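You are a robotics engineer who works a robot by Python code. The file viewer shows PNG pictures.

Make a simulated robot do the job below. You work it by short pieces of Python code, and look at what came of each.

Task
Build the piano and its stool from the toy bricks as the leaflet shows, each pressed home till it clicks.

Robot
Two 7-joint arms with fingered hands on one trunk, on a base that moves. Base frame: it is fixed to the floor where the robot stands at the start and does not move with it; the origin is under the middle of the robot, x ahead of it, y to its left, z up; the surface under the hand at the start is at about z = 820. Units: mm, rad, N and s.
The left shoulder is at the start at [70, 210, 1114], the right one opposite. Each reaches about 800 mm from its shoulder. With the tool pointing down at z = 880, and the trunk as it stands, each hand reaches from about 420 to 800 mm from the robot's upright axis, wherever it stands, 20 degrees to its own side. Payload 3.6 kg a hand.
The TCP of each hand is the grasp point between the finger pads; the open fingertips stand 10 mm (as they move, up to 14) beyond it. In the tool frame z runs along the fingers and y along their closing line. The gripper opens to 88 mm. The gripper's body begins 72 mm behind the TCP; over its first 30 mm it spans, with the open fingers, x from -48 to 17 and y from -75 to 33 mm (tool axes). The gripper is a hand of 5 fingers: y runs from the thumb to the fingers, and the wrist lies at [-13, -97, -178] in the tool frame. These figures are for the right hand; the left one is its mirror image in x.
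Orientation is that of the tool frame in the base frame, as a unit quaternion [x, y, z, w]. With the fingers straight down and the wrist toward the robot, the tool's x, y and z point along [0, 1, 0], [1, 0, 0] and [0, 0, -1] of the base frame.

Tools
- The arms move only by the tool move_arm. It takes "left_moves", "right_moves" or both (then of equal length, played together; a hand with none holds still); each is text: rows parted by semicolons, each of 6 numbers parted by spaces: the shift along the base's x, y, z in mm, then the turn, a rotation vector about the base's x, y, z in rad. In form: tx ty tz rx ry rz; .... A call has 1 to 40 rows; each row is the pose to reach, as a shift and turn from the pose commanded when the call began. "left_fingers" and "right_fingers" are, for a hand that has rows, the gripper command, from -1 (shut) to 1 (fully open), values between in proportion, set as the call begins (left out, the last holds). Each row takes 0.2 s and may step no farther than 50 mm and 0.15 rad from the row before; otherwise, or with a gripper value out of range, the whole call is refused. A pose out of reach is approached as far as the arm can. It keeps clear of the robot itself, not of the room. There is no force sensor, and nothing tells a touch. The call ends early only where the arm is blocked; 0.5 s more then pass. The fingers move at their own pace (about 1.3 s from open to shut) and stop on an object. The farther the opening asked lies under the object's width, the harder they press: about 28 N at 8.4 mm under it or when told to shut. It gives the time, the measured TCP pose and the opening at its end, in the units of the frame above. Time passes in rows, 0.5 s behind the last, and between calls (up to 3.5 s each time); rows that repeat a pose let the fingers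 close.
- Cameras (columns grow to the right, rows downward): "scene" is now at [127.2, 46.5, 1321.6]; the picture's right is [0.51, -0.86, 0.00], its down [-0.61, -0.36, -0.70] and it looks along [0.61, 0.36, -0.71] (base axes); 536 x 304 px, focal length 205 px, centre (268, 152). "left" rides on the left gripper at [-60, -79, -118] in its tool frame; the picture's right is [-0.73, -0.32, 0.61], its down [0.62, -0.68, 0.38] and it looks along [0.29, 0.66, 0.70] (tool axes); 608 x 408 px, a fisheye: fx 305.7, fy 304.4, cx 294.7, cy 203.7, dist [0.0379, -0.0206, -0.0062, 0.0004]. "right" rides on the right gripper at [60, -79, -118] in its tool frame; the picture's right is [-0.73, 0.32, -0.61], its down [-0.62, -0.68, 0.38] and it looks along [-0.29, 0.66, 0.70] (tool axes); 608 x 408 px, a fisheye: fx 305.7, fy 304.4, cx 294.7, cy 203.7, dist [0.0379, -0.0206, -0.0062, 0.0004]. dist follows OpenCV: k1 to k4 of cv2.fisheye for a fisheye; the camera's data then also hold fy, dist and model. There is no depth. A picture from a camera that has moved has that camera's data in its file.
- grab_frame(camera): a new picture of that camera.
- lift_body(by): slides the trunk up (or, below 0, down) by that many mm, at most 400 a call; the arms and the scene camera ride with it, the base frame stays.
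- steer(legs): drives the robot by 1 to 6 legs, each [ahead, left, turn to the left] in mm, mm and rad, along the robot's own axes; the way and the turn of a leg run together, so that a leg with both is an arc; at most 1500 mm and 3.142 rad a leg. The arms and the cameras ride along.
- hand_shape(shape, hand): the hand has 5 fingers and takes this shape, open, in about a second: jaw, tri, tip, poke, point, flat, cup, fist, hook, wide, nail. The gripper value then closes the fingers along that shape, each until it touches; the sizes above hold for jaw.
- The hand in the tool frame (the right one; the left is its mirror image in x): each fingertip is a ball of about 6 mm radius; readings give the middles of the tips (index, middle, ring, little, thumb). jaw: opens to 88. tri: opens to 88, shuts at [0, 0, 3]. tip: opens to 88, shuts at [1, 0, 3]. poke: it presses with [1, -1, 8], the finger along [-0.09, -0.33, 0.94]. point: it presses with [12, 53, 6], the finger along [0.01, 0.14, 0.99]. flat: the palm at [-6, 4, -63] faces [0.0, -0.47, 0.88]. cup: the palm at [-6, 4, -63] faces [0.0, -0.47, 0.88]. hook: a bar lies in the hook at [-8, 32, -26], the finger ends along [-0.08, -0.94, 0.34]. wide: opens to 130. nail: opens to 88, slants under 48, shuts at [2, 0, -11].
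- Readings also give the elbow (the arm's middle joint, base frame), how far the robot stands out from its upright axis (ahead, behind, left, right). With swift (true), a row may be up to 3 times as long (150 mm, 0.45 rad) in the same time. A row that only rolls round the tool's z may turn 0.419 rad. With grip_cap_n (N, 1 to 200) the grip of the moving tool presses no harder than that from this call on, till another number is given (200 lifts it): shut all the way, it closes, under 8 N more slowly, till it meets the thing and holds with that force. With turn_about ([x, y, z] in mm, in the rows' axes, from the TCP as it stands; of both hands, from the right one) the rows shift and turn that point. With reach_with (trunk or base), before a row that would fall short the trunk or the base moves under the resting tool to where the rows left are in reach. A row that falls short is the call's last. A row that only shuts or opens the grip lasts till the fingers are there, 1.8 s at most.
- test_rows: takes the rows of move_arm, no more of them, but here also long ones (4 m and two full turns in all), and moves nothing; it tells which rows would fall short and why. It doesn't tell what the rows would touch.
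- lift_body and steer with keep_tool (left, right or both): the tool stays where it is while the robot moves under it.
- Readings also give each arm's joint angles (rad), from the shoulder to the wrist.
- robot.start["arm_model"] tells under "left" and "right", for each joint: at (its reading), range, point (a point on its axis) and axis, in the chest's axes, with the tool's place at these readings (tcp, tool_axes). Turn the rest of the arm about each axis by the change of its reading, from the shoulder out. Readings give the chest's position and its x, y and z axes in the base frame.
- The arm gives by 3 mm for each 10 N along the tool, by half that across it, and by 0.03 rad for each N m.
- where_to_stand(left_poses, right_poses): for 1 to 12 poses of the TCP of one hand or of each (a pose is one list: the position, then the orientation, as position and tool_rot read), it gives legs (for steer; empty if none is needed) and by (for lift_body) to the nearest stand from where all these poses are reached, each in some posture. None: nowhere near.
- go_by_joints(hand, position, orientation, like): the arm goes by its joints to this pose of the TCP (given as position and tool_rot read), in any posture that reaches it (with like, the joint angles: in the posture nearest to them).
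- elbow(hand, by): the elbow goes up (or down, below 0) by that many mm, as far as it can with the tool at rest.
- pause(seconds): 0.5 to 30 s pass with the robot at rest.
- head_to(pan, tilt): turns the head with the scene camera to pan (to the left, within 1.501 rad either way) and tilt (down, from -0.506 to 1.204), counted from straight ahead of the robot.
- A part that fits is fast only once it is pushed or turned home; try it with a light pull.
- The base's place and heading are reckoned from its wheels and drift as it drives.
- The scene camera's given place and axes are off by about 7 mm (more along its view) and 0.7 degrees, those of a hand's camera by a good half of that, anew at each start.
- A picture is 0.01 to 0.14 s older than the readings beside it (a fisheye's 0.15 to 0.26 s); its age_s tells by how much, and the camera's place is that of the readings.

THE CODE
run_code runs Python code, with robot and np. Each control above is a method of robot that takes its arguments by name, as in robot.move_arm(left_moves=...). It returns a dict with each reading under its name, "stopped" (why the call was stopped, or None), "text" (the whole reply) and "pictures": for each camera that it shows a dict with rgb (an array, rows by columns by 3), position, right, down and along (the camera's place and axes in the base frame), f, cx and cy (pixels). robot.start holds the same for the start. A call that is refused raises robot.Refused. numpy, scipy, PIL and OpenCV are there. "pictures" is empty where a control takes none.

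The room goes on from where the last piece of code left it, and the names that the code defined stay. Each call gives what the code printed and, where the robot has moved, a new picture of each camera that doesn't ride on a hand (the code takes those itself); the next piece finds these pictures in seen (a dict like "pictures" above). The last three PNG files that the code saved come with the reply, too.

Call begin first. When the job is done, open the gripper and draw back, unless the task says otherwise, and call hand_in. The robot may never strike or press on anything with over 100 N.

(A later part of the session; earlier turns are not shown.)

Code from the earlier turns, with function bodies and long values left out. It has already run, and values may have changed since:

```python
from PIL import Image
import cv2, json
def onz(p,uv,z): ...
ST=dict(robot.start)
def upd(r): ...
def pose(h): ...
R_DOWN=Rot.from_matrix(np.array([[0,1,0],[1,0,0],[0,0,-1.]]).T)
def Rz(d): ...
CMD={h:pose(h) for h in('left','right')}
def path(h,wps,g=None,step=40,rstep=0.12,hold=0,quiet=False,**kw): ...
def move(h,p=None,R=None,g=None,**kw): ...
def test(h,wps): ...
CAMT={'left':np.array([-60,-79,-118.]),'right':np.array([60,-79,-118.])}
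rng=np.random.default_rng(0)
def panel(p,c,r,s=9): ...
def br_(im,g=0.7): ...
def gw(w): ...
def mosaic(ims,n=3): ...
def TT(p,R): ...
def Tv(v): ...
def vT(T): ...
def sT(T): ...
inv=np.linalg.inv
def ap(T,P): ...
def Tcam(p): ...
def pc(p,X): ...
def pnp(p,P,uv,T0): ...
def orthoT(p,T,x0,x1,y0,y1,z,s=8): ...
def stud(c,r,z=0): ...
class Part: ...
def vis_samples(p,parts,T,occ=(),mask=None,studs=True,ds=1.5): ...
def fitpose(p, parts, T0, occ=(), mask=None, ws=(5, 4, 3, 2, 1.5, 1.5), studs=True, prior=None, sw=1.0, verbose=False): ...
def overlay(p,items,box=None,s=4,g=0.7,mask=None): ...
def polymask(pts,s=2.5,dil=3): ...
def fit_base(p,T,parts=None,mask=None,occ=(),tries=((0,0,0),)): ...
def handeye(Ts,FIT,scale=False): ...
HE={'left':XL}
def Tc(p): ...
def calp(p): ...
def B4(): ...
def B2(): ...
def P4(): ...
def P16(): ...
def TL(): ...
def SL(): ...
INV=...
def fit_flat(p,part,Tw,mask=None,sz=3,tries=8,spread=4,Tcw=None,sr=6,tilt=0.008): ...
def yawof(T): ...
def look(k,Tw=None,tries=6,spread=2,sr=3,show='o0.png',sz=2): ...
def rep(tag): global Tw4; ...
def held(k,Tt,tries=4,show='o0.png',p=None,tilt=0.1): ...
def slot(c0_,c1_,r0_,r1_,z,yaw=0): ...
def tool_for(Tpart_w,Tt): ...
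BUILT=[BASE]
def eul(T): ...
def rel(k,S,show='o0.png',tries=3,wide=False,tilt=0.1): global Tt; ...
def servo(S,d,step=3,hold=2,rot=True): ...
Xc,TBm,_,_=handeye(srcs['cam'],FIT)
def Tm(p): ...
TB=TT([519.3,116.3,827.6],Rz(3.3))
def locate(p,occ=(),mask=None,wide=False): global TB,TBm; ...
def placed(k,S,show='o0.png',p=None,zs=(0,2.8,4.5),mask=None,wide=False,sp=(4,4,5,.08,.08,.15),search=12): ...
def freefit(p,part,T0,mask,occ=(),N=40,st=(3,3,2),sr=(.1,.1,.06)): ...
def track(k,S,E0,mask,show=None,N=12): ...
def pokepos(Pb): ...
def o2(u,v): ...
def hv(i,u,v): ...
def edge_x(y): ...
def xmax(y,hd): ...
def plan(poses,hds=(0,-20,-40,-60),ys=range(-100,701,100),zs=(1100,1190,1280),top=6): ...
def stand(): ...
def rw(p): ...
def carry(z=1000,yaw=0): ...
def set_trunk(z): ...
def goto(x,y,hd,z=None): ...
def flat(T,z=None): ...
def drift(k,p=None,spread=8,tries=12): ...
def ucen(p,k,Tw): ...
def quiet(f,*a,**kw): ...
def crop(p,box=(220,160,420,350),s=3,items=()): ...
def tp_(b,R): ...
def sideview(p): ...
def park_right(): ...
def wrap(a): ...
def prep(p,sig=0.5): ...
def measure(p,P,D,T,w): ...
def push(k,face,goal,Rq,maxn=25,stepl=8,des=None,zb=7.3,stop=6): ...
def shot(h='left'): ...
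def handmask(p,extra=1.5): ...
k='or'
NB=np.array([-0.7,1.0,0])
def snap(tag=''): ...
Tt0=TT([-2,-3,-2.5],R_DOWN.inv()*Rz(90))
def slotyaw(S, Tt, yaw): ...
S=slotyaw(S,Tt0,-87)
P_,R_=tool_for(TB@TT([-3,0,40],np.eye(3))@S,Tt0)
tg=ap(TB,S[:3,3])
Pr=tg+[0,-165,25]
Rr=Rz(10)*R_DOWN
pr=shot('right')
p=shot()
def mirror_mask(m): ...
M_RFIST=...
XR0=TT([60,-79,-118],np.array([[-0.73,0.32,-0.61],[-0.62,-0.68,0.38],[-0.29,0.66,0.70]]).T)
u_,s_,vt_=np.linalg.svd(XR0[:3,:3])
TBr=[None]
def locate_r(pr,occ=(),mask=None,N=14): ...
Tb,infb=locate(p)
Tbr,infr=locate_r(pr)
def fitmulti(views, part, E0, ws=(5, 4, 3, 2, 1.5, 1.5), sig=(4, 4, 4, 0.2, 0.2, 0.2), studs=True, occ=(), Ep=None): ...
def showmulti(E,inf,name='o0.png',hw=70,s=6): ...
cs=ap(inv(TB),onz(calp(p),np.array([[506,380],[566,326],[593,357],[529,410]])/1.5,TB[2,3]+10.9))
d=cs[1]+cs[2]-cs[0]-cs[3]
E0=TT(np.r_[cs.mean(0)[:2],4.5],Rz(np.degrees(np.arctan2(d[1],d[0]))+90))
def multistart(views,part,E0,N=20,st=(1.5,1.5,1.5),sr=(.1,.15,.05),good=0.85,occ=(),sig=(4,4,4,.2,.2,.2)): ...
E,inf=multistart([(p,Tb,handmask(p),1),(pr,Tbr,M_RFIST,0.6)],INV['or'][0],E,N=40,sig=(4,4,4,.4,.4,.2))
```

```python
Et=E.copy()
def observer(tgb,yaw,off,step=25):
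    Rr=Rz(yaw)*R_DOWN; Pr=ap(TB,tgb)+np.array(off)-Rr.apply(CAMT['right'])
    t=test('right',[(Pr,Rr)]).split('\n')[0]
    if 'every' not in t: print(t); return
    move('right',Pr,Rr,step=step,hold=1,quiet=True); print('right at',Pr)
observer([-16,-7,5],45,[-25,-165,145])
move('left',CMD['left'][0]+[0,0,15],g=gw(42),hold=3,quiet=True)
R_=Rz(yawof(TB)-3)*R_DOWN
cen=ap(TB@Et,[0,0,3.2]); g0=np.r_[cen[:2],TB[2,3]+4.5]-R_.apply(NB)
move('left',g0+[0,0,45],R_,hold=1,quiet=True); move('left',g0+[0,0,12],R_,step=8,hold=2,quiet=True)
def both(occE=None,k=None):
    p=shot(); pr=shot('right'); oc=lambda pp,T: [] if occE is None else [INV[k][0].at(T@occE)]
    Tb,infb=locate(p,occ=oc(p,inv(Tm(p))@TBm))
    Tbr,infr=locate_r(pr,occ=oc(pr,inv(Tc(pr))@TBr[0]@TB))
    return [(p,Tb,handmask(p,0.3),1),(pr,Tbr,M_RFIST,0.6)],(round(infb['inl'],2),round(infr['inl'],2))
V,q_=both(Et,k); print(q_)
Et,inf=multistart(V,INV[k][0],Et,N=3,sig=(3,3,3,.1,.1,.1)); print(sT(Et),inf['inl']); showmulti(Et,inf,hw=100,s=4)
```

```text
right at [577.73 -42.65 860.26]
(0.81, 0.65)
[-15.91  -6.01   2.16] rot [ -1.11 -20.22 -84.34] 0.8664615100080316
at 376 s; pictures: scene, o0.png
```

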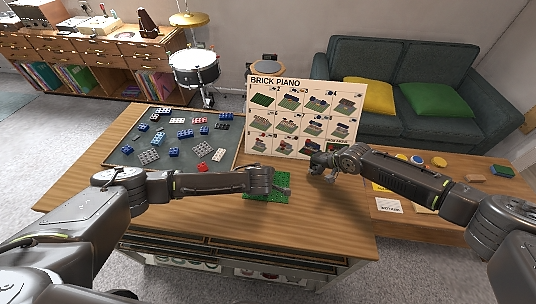

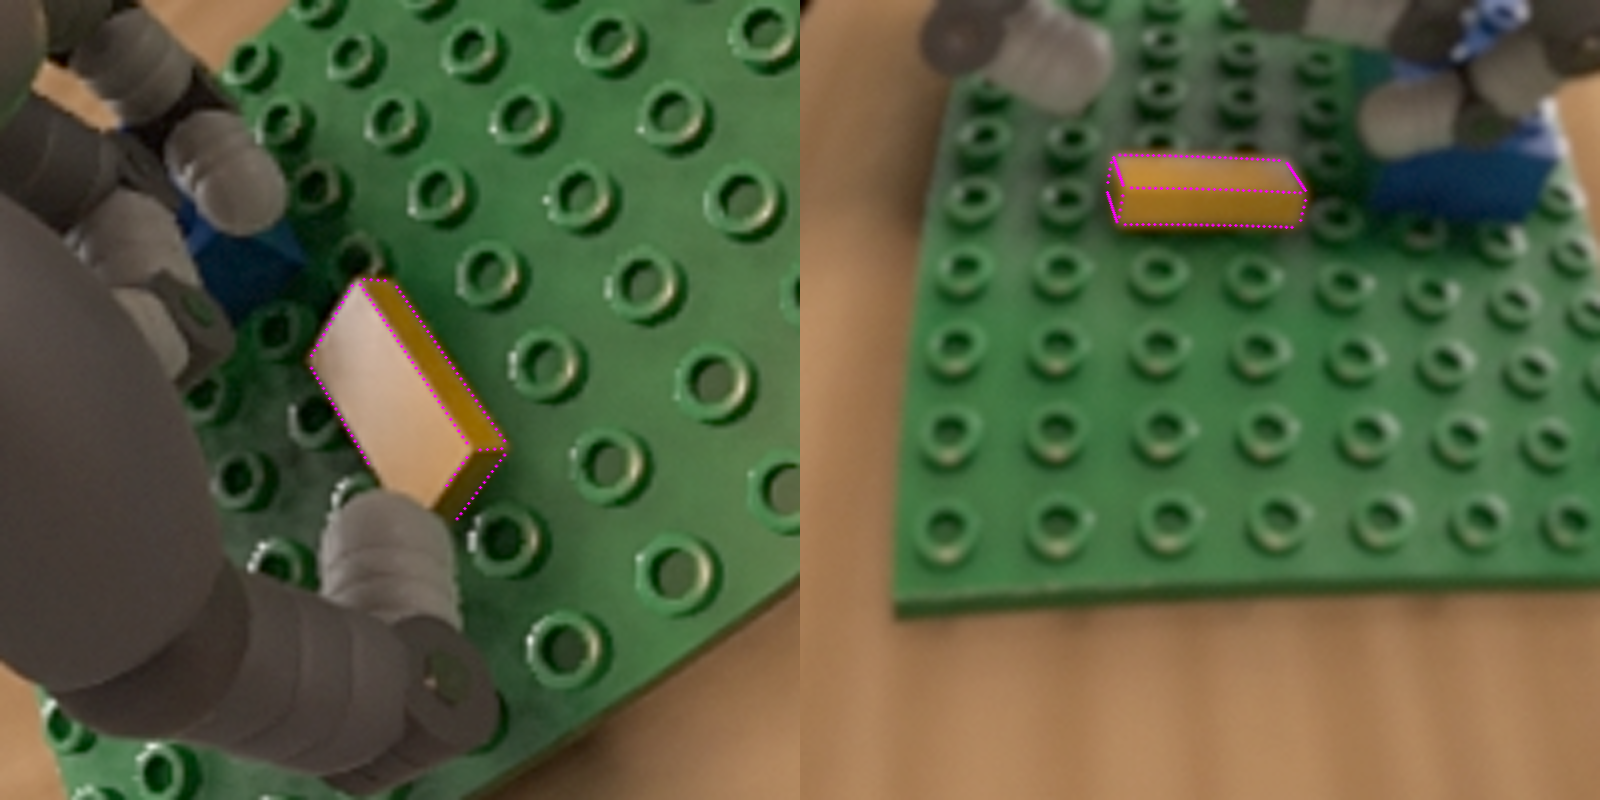

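```python
cen=ap(TB@Et,[0,0,3.2]); g0=np.r_[cen[:2],TB[2,3]+4.5]-R_.apply(NB+[0.5,0,0])
ims=[]
def snap2(tag='',Pb=None,hw=55,s=4):
    p=shot(); pr=shot('right'); Pw=ap(TT(*CMD['left']),[0,0,-5])
    c=np.clip(pc(pr,ap(inv(Tc(pr)),Pw)),[hw+15,hw],[608-hw-15,408-hw]).astype(int)
    a=overlay(p,[],(305-hw,255-hw,305+hw,255+hw),s); b=overlay(pr,[],(c[0]-hw-15,c[1]-hw,c[0]+hw+15,c[1]+hw),s)
    im=np.hstack([a,b]); cv2.putText(im,str(tag),(5,20),0,.7,(255,255,0),2); ims.append(im)
    print(tag,ST['clock'],'w',ST['left_grip_width'],p['tips'][[0,1,4]].tolist(),'z',pose('left')[0][2]); return p,pr
def flush(n=2,name='o0.png'):
    global ims
    Image.fromarray(mosaic(ims,n)).save(name); ims=[]
move('left',g0+[0,0,-4],step=3,hold=1,quiet=True,grip_cap_n=8); snap2('down')
for w in(35,31,27):
    move('left',g=gw(w),hold=2,quiet=True); snap2(w)
flush()
```

```text
down 377.2 w 43.1 [[0.2, 26.6, -10.6], [6.7, -4.5, -39.9], [-1.4, -27.0, -12.0]] z 826.8
35 378.6 w 35.3 [[-1.5, 23.8, -10.8], [8.0, -2.4, -38.9], [-1.4, -24.5, -10.5]] z 826.7
31 379.6 w 30.7 [[-0.5, 20.8, -10.2], [8.0, -2.4, -38.9], [-1.0, -21.5, -11.7]] z 826.7
27 381.1 w 27.2 [[-1.2, 19.8, -11.3], [6.7, -2.1, -46.3], [-0.6, -19.5, -11.6]] z 827.1
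at 381 s; pictures: scene, o0.png
```

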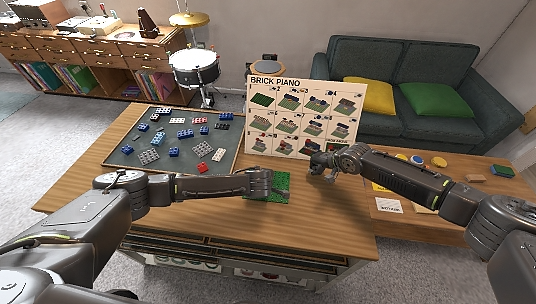

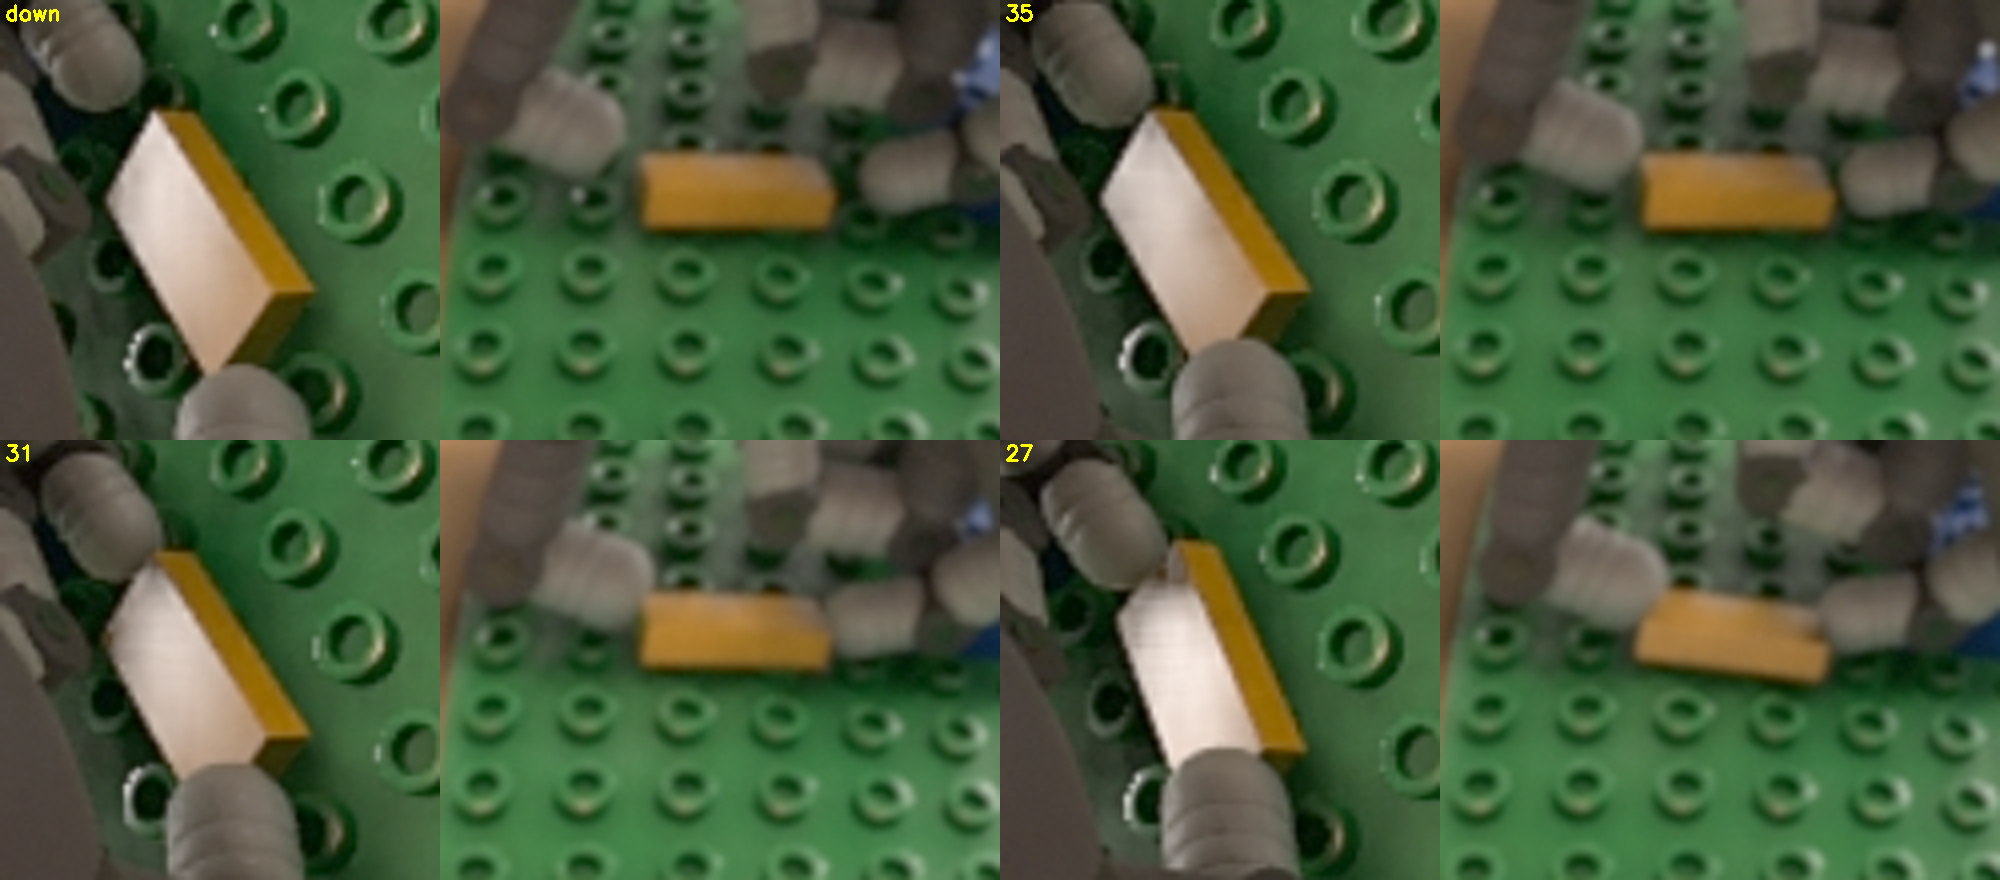

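```python
move('left',g=gw(23),hold=1,quiet=True); snap2(23)
move('left',g0+[0,0,0],step=2,hold=1,quiet=True); snap2('+4')
move('left',g0+[0,0,6],step=3,hold=1,quiet=True); snap2('+10')
flush()
```

```text
23 382.0 w 26.4 [[-0.6, 19.3, -11.5], [6.4, -3.2, -48.7], [-2.3, -19.7, -10.9]] z 828.8
+4 383.2 w 21.8 [[-1.3, 17.4, -10.3], [7.0, -3.1, -42.1], [-0.5, -18.4, -11.3]] z 831.4
+10 384.1 w 21.9 [[-1.3, 17.4, -10.3], [6.8, -3.1, -40.0], [-0.5, -18.4, -11.3]] z 837.5
at 384 s; pictures: scene, o0.png
```

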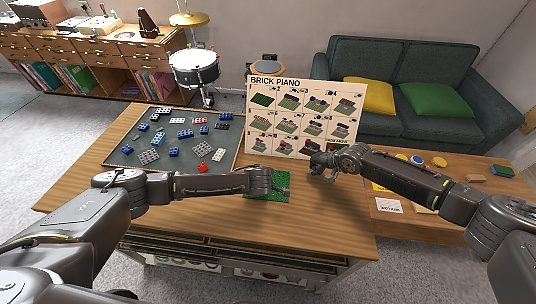

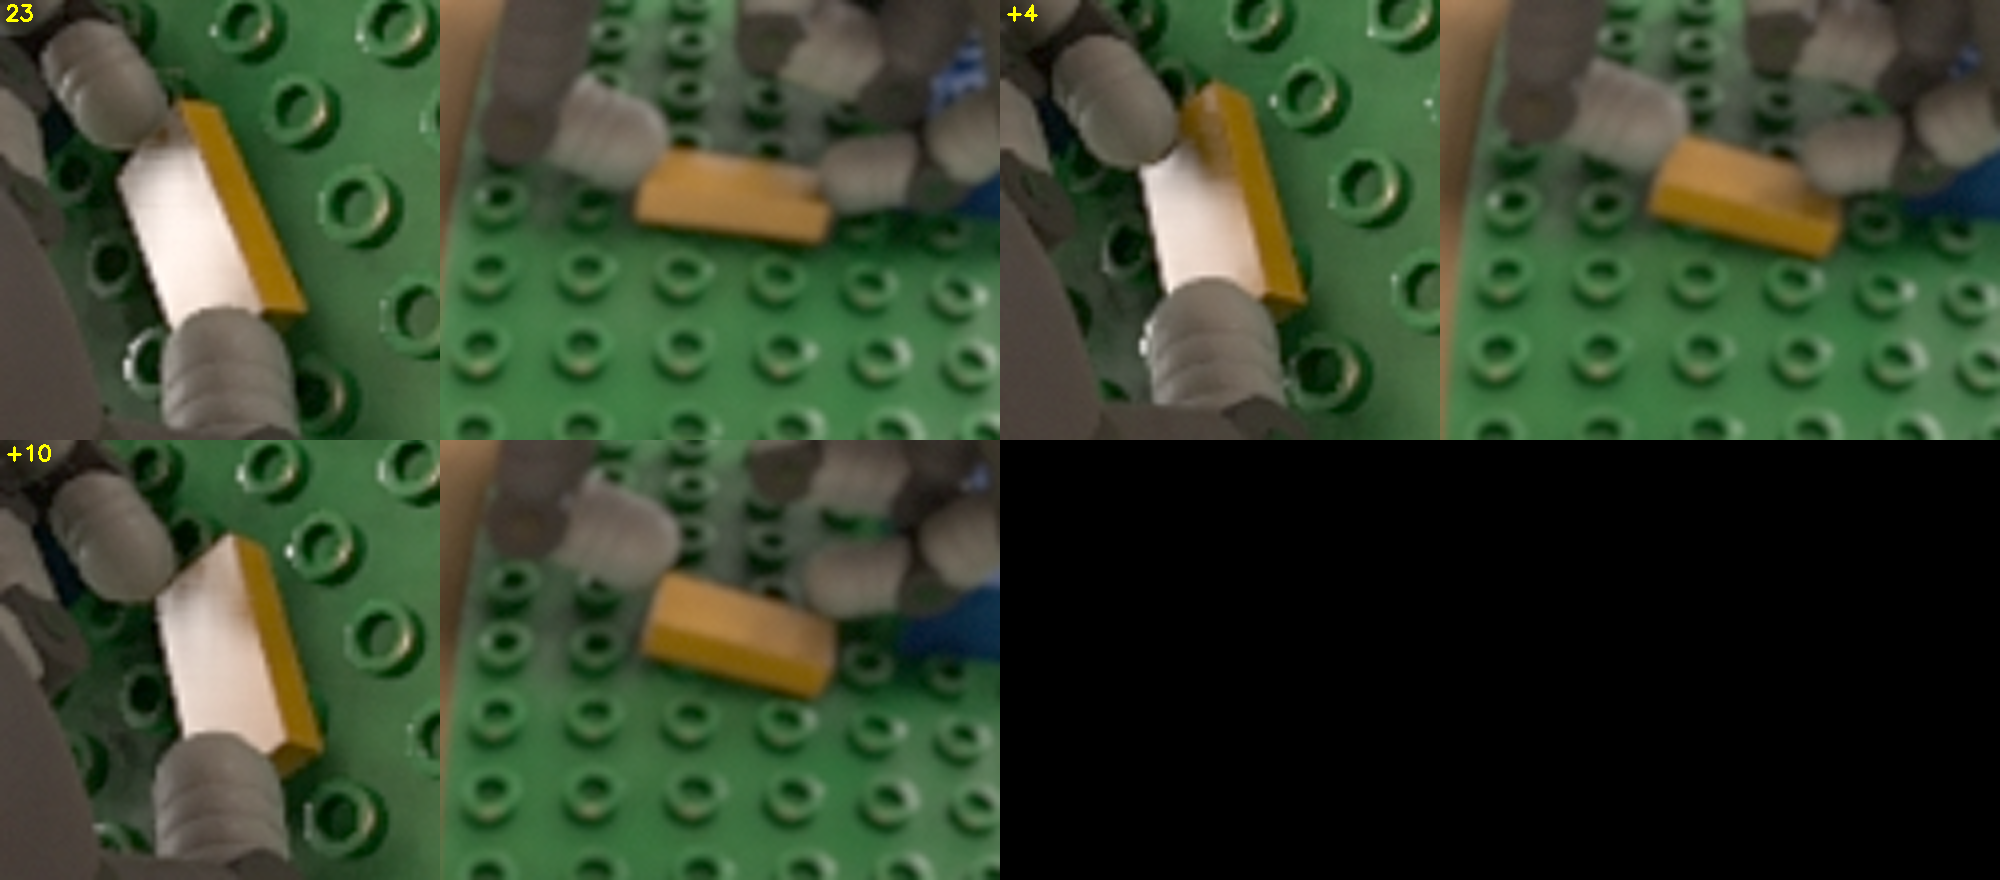

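```python
move('left',g0+[0,0,14],g=gw(42),hold=4,quiet=True)
V,q_=both(Et,k); print(q_)
Et,inf=multistart(V,INV[k][0],TT([-17,-8,4.5],Rz(-105)),N=30,sig=(4,4,4,.2,.2,.3),sr=(.1,.15,.1)); print(sT(Et),inf['inl'],sT(TB)); showmulti(Et,inf,hw=70,s=6)
```

```text
(0.81, 0.69)
[-15.77  -6.26   2.71] rot [ -6.18 -11.12 -99.31] 0.9450549345750076 [523.72 118.32 828.59] rot [ 0.27 -0.08  4.74]
at 385 s; pictures: scene, o0.png
```

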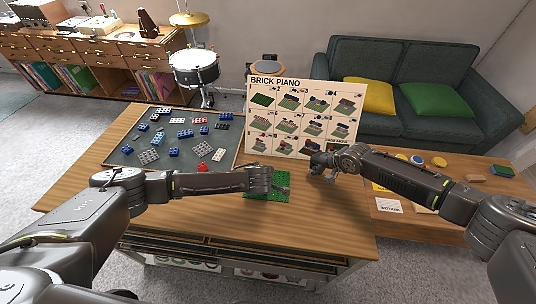

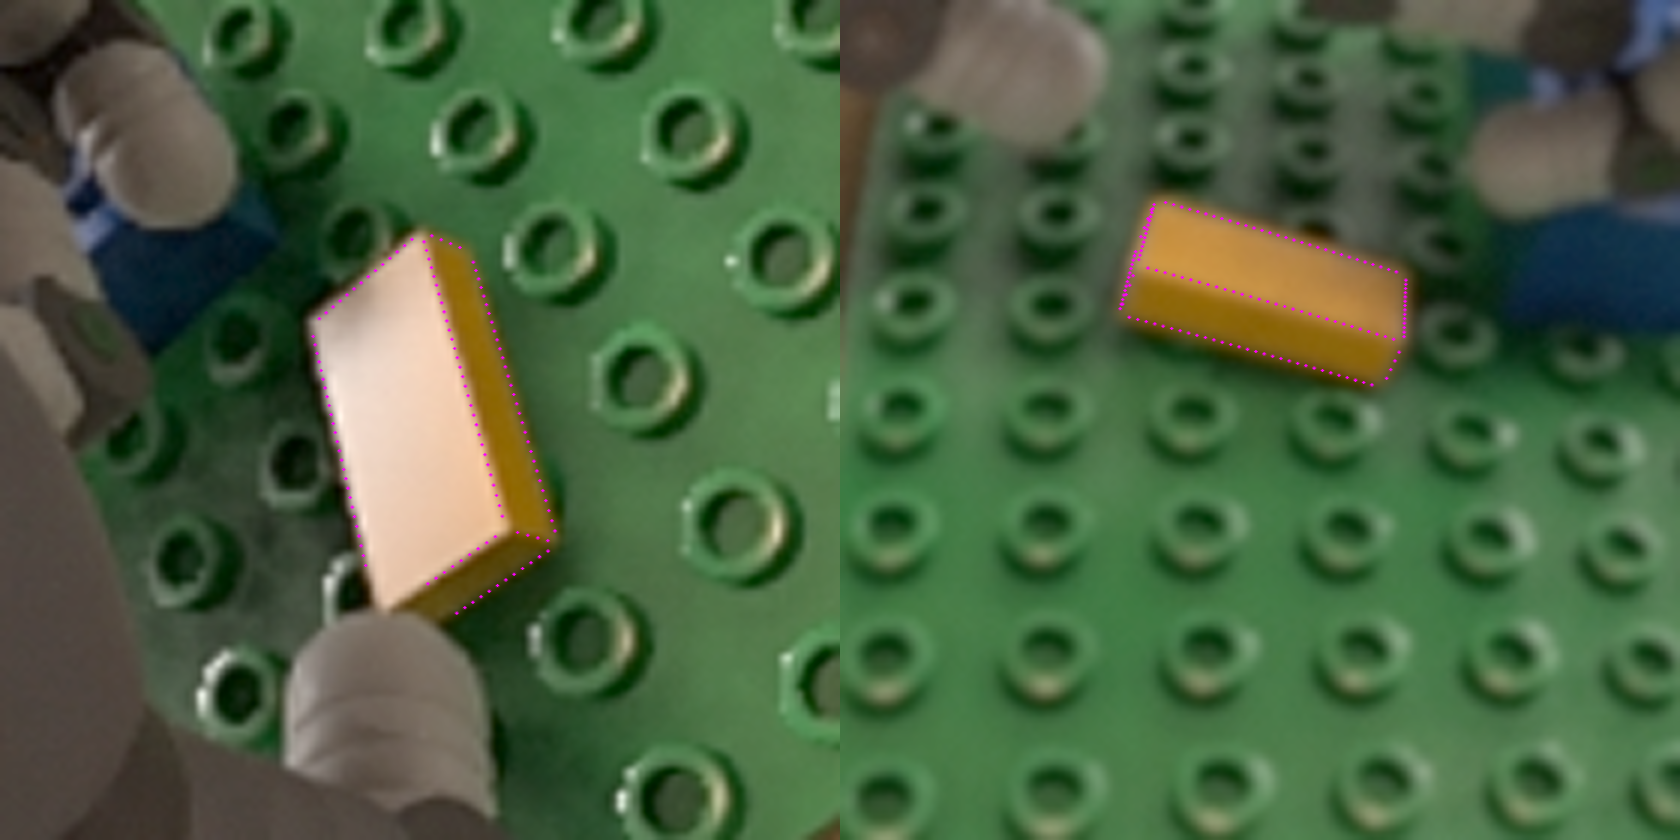

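```python
move('left',g0+[0,0,45],g=gw(27),hold=1,quiet=True)
R_=Rz(yawof(TB)-90)*R_DOWN
cen=ap(Et,[0,0,3.2]); print(cen)
def g0_(): return ap(TB,[-16,cen[1],4.5])-R_.apply(NB+[0,0,0])
move('left',g0_()+[0,0,45],R_,hold=1,quiet=True)
observer([-16,-7,5],-10,[-115,-75,125])
move('left',g0_()+[0,0,10],R_,step=8,hold=2,quiet=True)
V,q_=both(Et,k); print(q_); g0=g0_()
move('left',g0+[0,0,0],R_,step=4,hold=1,quiet=True); snap2('0')
move('left',g0+[0,0,-6],R_,step=2,hold=1,quiet=True); snap2('-6')
V,q_=both(Et,k); print(q_,sT(TB)); print('tips in base',ap(inv(TB)@TT(*CMD['left']),V[0][0]['tips'][[0,4]]))
flush()
```

```text
[-15.33  -5.71   5.83]
right at [460.73 -37.81 840.53]
(0.72, 0.66)
0 394.2 w 27.4 [[-1.0, 18.6, -10.9], [6.8, -3.1, -40.0], [-1.3, -19.7, -12.0]] z 833.8
-6 395.1 w 27.4 [[-1.0, 18.6, -10.9], [6.8, -3.1, -40.0], [-1.3, -19.7, -12.0]] z 825.8
(0.68, 0.59) [522.83 117.23 826.3 ] rot [ 0.23 -0.07  4.69]
tips in base [[-16.25 -23.02  10.4 ]
 [-16.59  15.28  11.34]]
at 395 s; pictures: scene, o0.png
```

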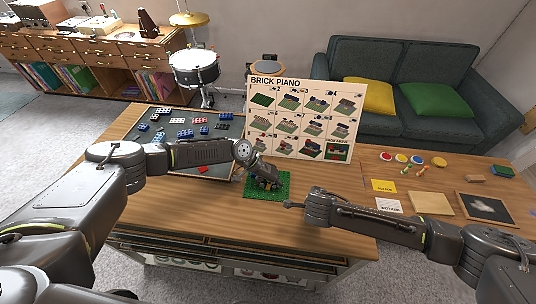

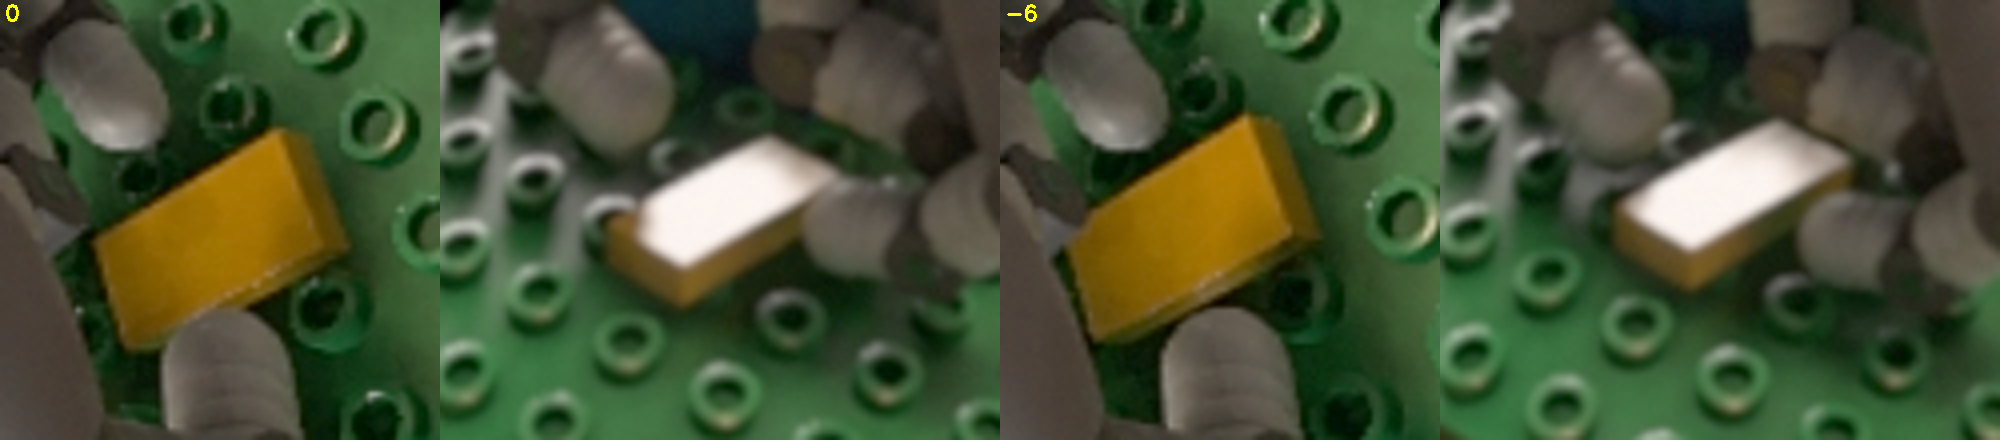

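```python
def tipsb(): 
    V,q_=both(Et,k); return ap(inv(TB)@TT(*CMD['left']),V[0][0]['tips'][[0,4]])
move('left',g0+[0,0,-7.5],step=2,hold=0,quiet=True)
for w in(17,11):
    move('left',g=gw(w),hold=2,quiet=True); snap2(w); print(tipsb())
flush()
```

```text
17 396.8 w 17.5 [[-2.9, 12.9, -11.6], [7.9, -3.6, -46.2], [-1.5, -15.2, -11.3]] z 823.9
[[-17.11 -12.71   8.26]
 [-14.8   15.33   7.82]]
11 402.4 w 16.2 [[-2.2, 11.7, -11.9], [6.6, -2.0, -48.8], [-1.5, -15.2, -11.3]] z 824.3
[[-16.26 -11.78   9.32]
 [-14.68  15.08   8.6 ]]
at 402 s; pictures: scene, o0.png
```

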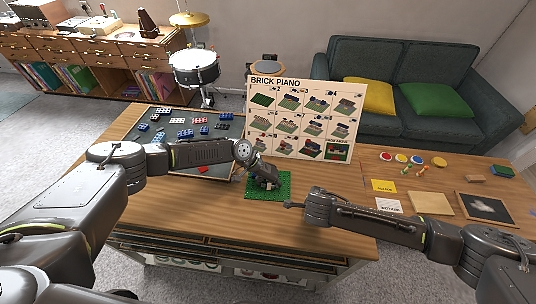

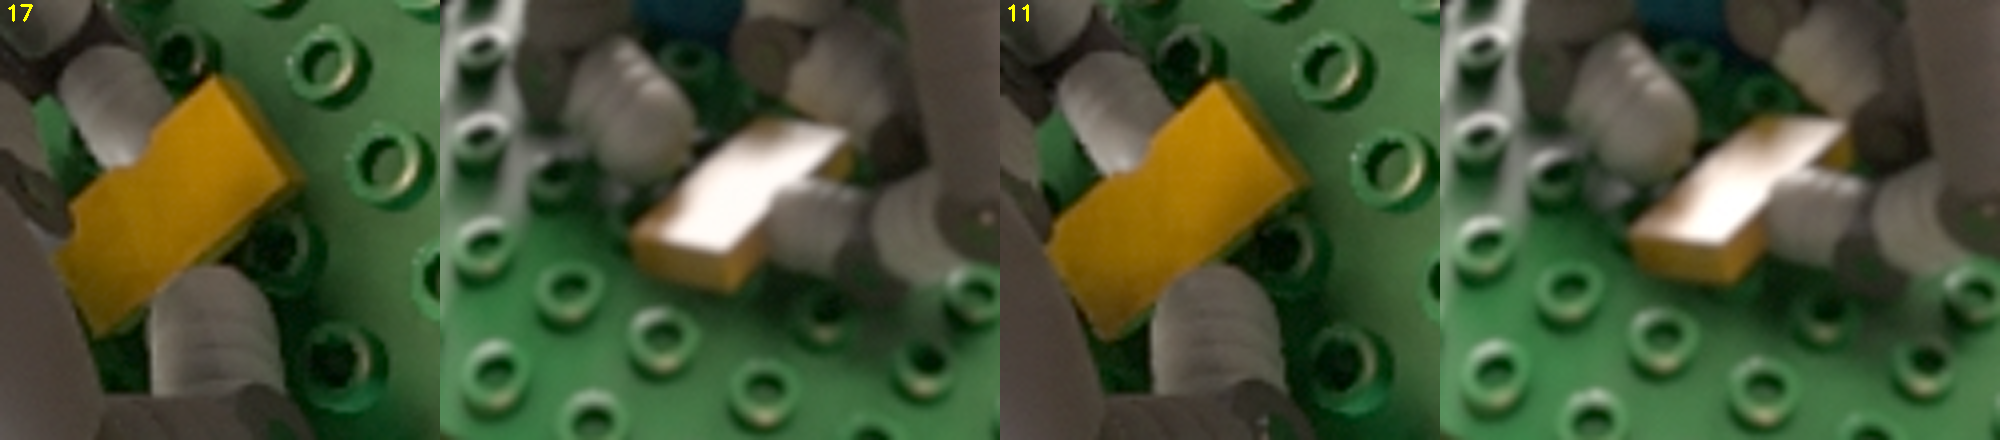

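```python
move('left',g0+[0,0,-5.0],step=1.5,hold=1,g=gw(7),quiet=True); snap2('-5')
move('left',g0+[0,0,-2],step=1.5,hold=1,quiet=True); snap2('-2')
move('left',g0+[0,0,5],step=3,hold=1,quiet=True); snap2('5')
flush()
```

```text
-5 403.1 w 15.3 [[-2.3, 12.3, -12.8], [6.6, -2.0, -48.8], [-1.5, -15.2, -11.3]] z 826.6
-2 404.5 w 11.5 [[-2.8, 11.1, -11.9], [6.5, -1.5, -47.8], [-1.5, -12.1, -10.7]] z 828.7
5 405.5 w 10.9 [[-2.8, 11.1, -11.9], [7.7, -1.9, -46.7], [-2.1, -13.2, -11.5]] z 835.5
at 405 s; pictures: scene, o0.png
```

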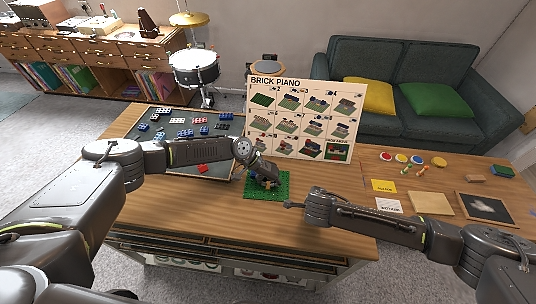

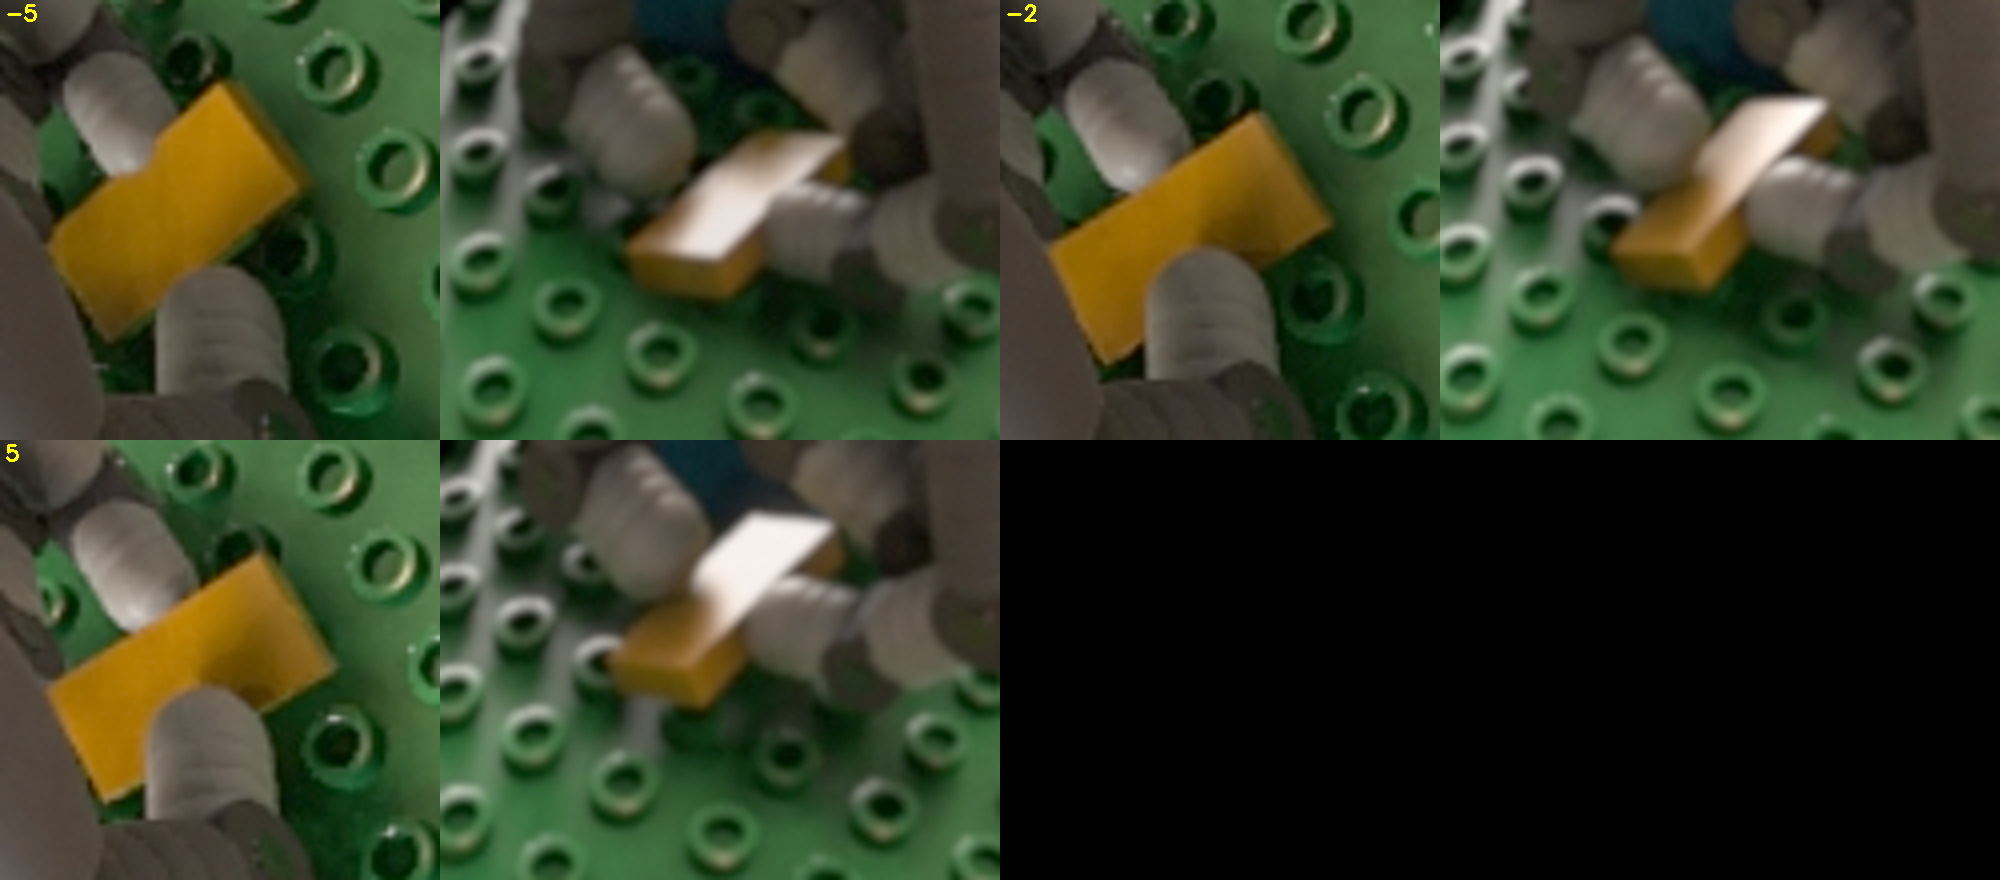

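```python
ZTAB=828.5-6.4
P1=np.array([400,175,ZTAB-3.6])
path('left',[(g0+[0,0,12],None,7),(P1+[0,0,22],None,35),(P1+[0,0,4],None,8)],hold=1,quiet=True); snap2('over')
move('left',P1+[0,0,1],step=2,hold=1,quiet=True); snap2('down')
move('left',g=gw(26),hold=3,quiet=True); snap2('open')
move('left',P1+[0,0,25],step=8,hold=1,quiet=True); snap2('up')
flush()
```

```text
over 407.4 w 9.4 [[-2.8, 9.8, -10.4], [7.2, -2.1, -49.1], [-3.0, -12.7, -9.8]] z 823.0
down 408.6 w 11.2 [[-3.1, 11.4, -10.9], [6.5, -1.8, -48.1], [-1.8, -11.9, -12.4]] z 818.8
open 410.4 w 26.5 [[-2.1, 19.3, -10.3], [7.0, -3.2, -39.9], [-2.4, -19.8, -11.5]] z 818.4
up 411.6 w 26.5 [[-2.1, 19.3, -10.3], [7.0, -3.2, -39.9], [-2.4, -19.8, -11.5]] z 842.5
at 412 s; pictures: scene, o0.png
```

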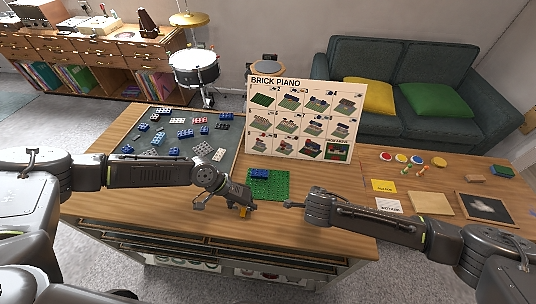

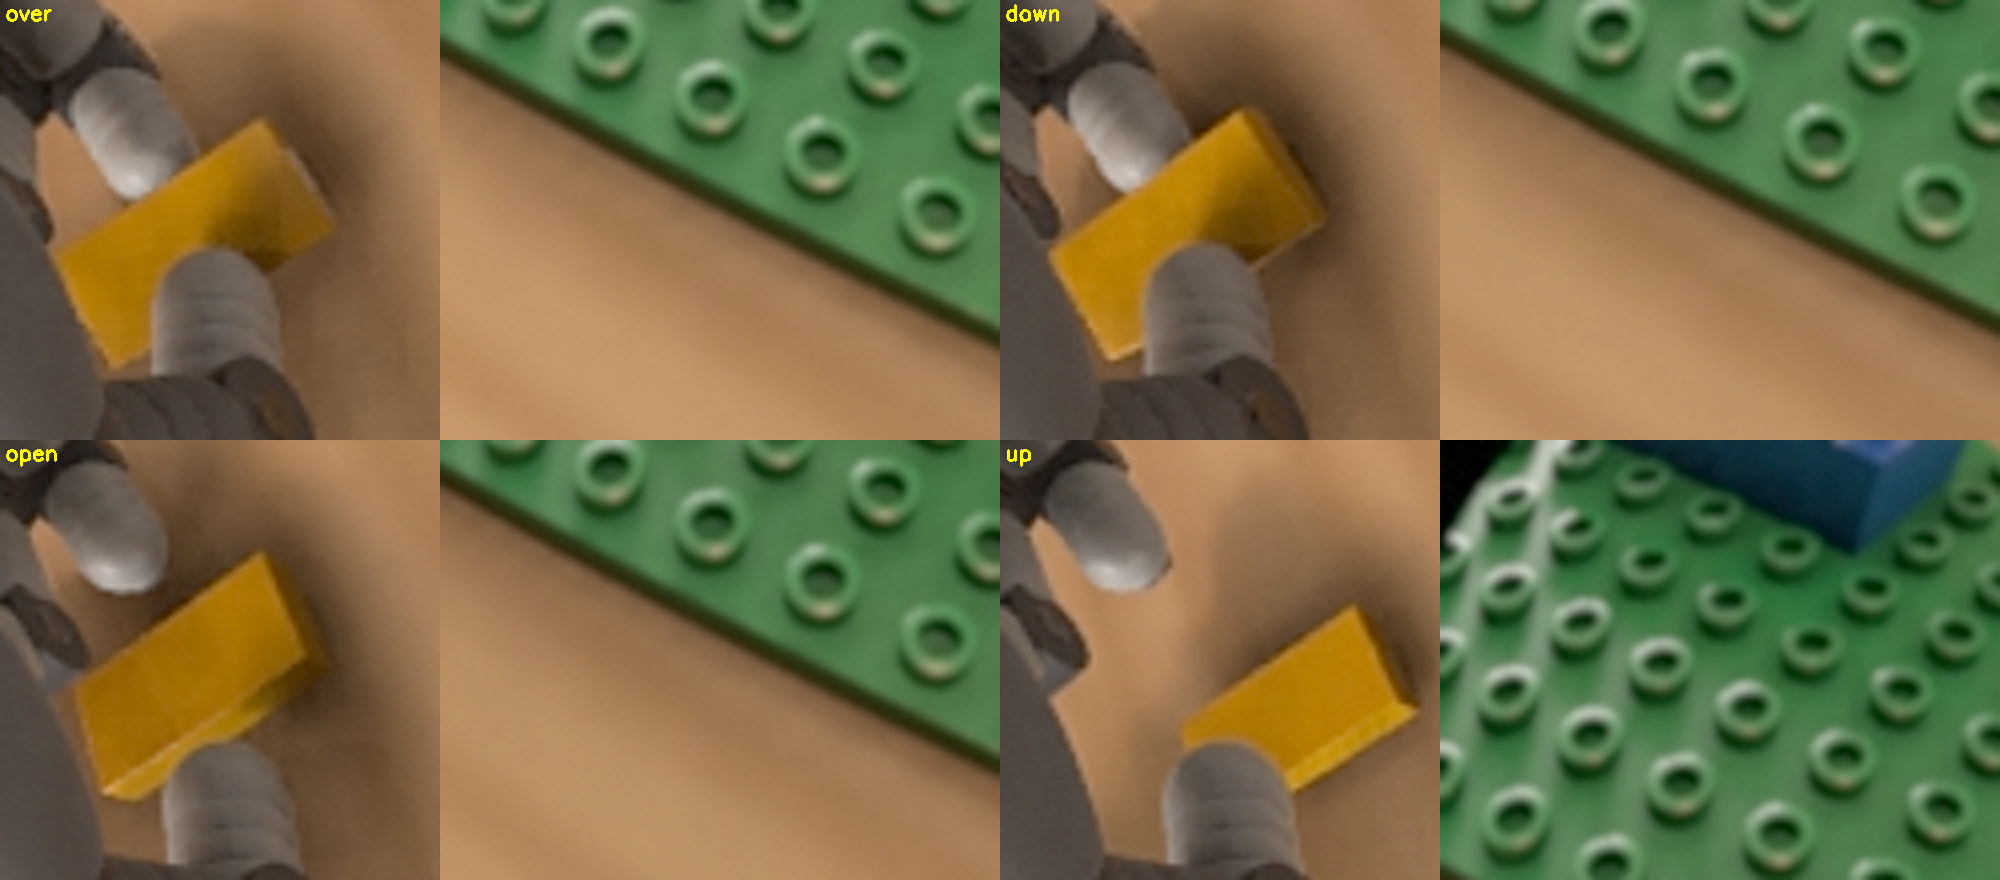

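```python
observer([8,0,5],-10,[-120,-75,125])
Tw,inf,p=look(k,TT([400,175,ZTAB],Rz(95)),tries=12,spread=3,sr=5,sz=0.3,show=None)
yw=wrap(yawof(Tw)-90); print(yw); R_=Rz(yw)*R_DOWN; NB=np.array([0,1.0,0]); g0=Tw[:3,3]-R_.apply(NB)
print(test('left',[(g0+[0,0,30],R_),(g0+[0,0,-5],R_)]).split('\n')[0])
move('left',g0+[0,0,30],R_,g=gw(42),quiet=True); move('left',g0+[0,0,8],R_,step=8,hold=2,quiet=True)
Tw,inf,p=look(k,Tw,tries=5,spread=1.5,sr=1,sz=0.3); print(p['tips'][[0,4]]); print('in tool',sT(inv(TT(*CMD['left']))@Tw))
```

```text
right at [476.85 -33.6  838.8 ]
or [399.74 173.12 822.05] rot [ 0.03 -0.08 92.45] 66 0.6 0.37 [0.23 0.22 0.3 ]
2.4522952384803034
every row is in reach
or [400.23 174.31 821.96] rot [ 0.18  0.01 91.47] 78 0.55 0.37 [0.18 0.33 0.29]
[[ -1.   27.1 -11.5]
 [ -0.2 -28.2 -11.9]]
in tool [1.16 1.54 8.09] rot [-179.82   -0.01    0.99]
at 417 s; pictures: scene, o0.png
```

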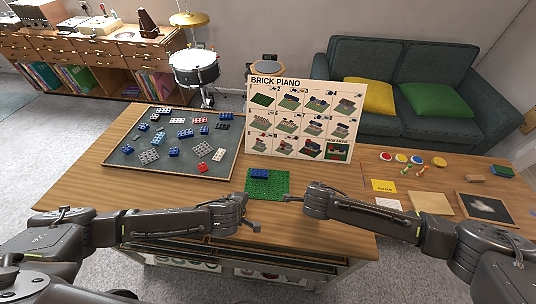

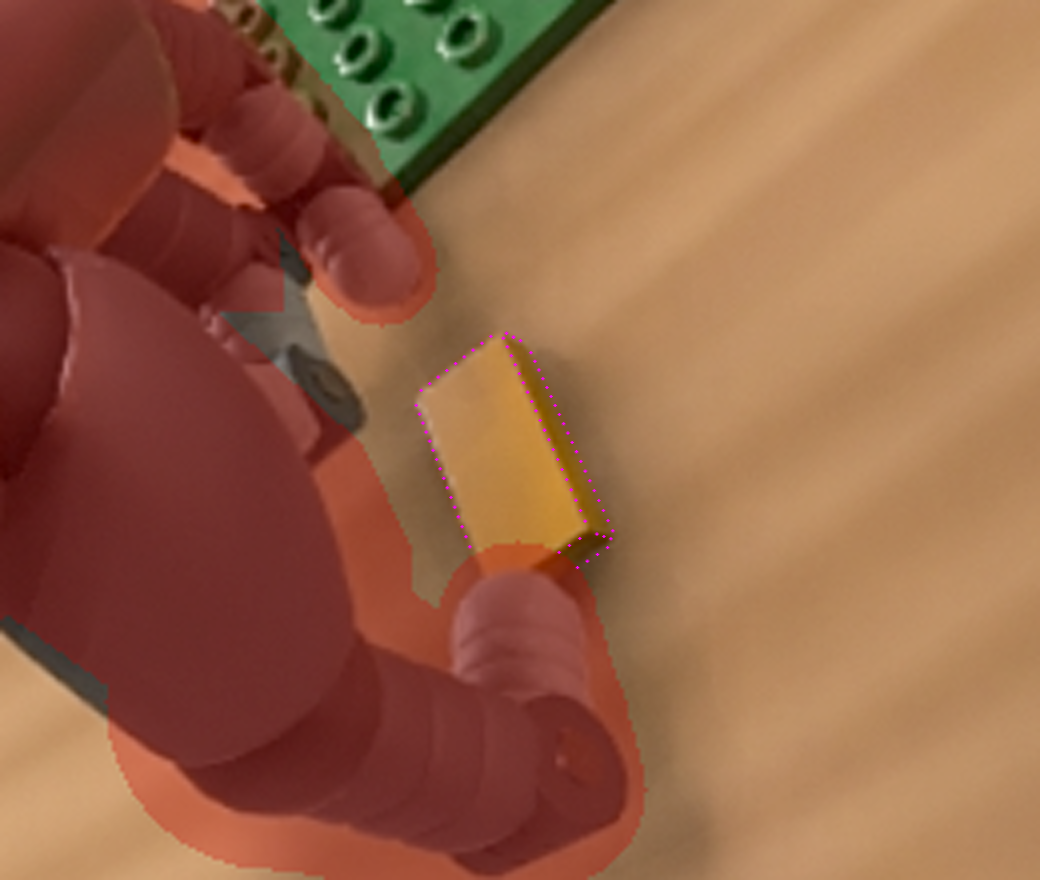

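```python
R_=Rz(wrap(yawof(Tw)-90))*R_DOWN; g0=Tw[:3,3]-R_.apply(NB+[-0.5,0,0])
move('left',g0+[0,0,-5.3],R_,step=3,hold=1,quiet=True); snap('down')
move('left',g=-1,hold=0,quiet=True,grip_cap_n=5); snap('shut')
move('left',g0+[0,0,5],step=6,hold=1,quiet=True); p=snap('lift')
flush(3)
```

```text
down 418.0 43.0 [[-1.0, 27.1, -11.5], [7.0, -3.2, -39.9], [-0.2, -28.2, -11.9]] z 816.2
shut 419.7 26.2 [[-1.0, 17.8, -10.1], [6.7, -3.0, -45.7], [-1.4, -21.2, -10.8]] z 816.2
lift 420.5 25.6 [[-1.8, 18.7, -9.9], [6.9, -1.7, -48.4], [-1.4, -21.2, -10.8]] z 825.5
at 421 s; pictures: scene, o0.png
```

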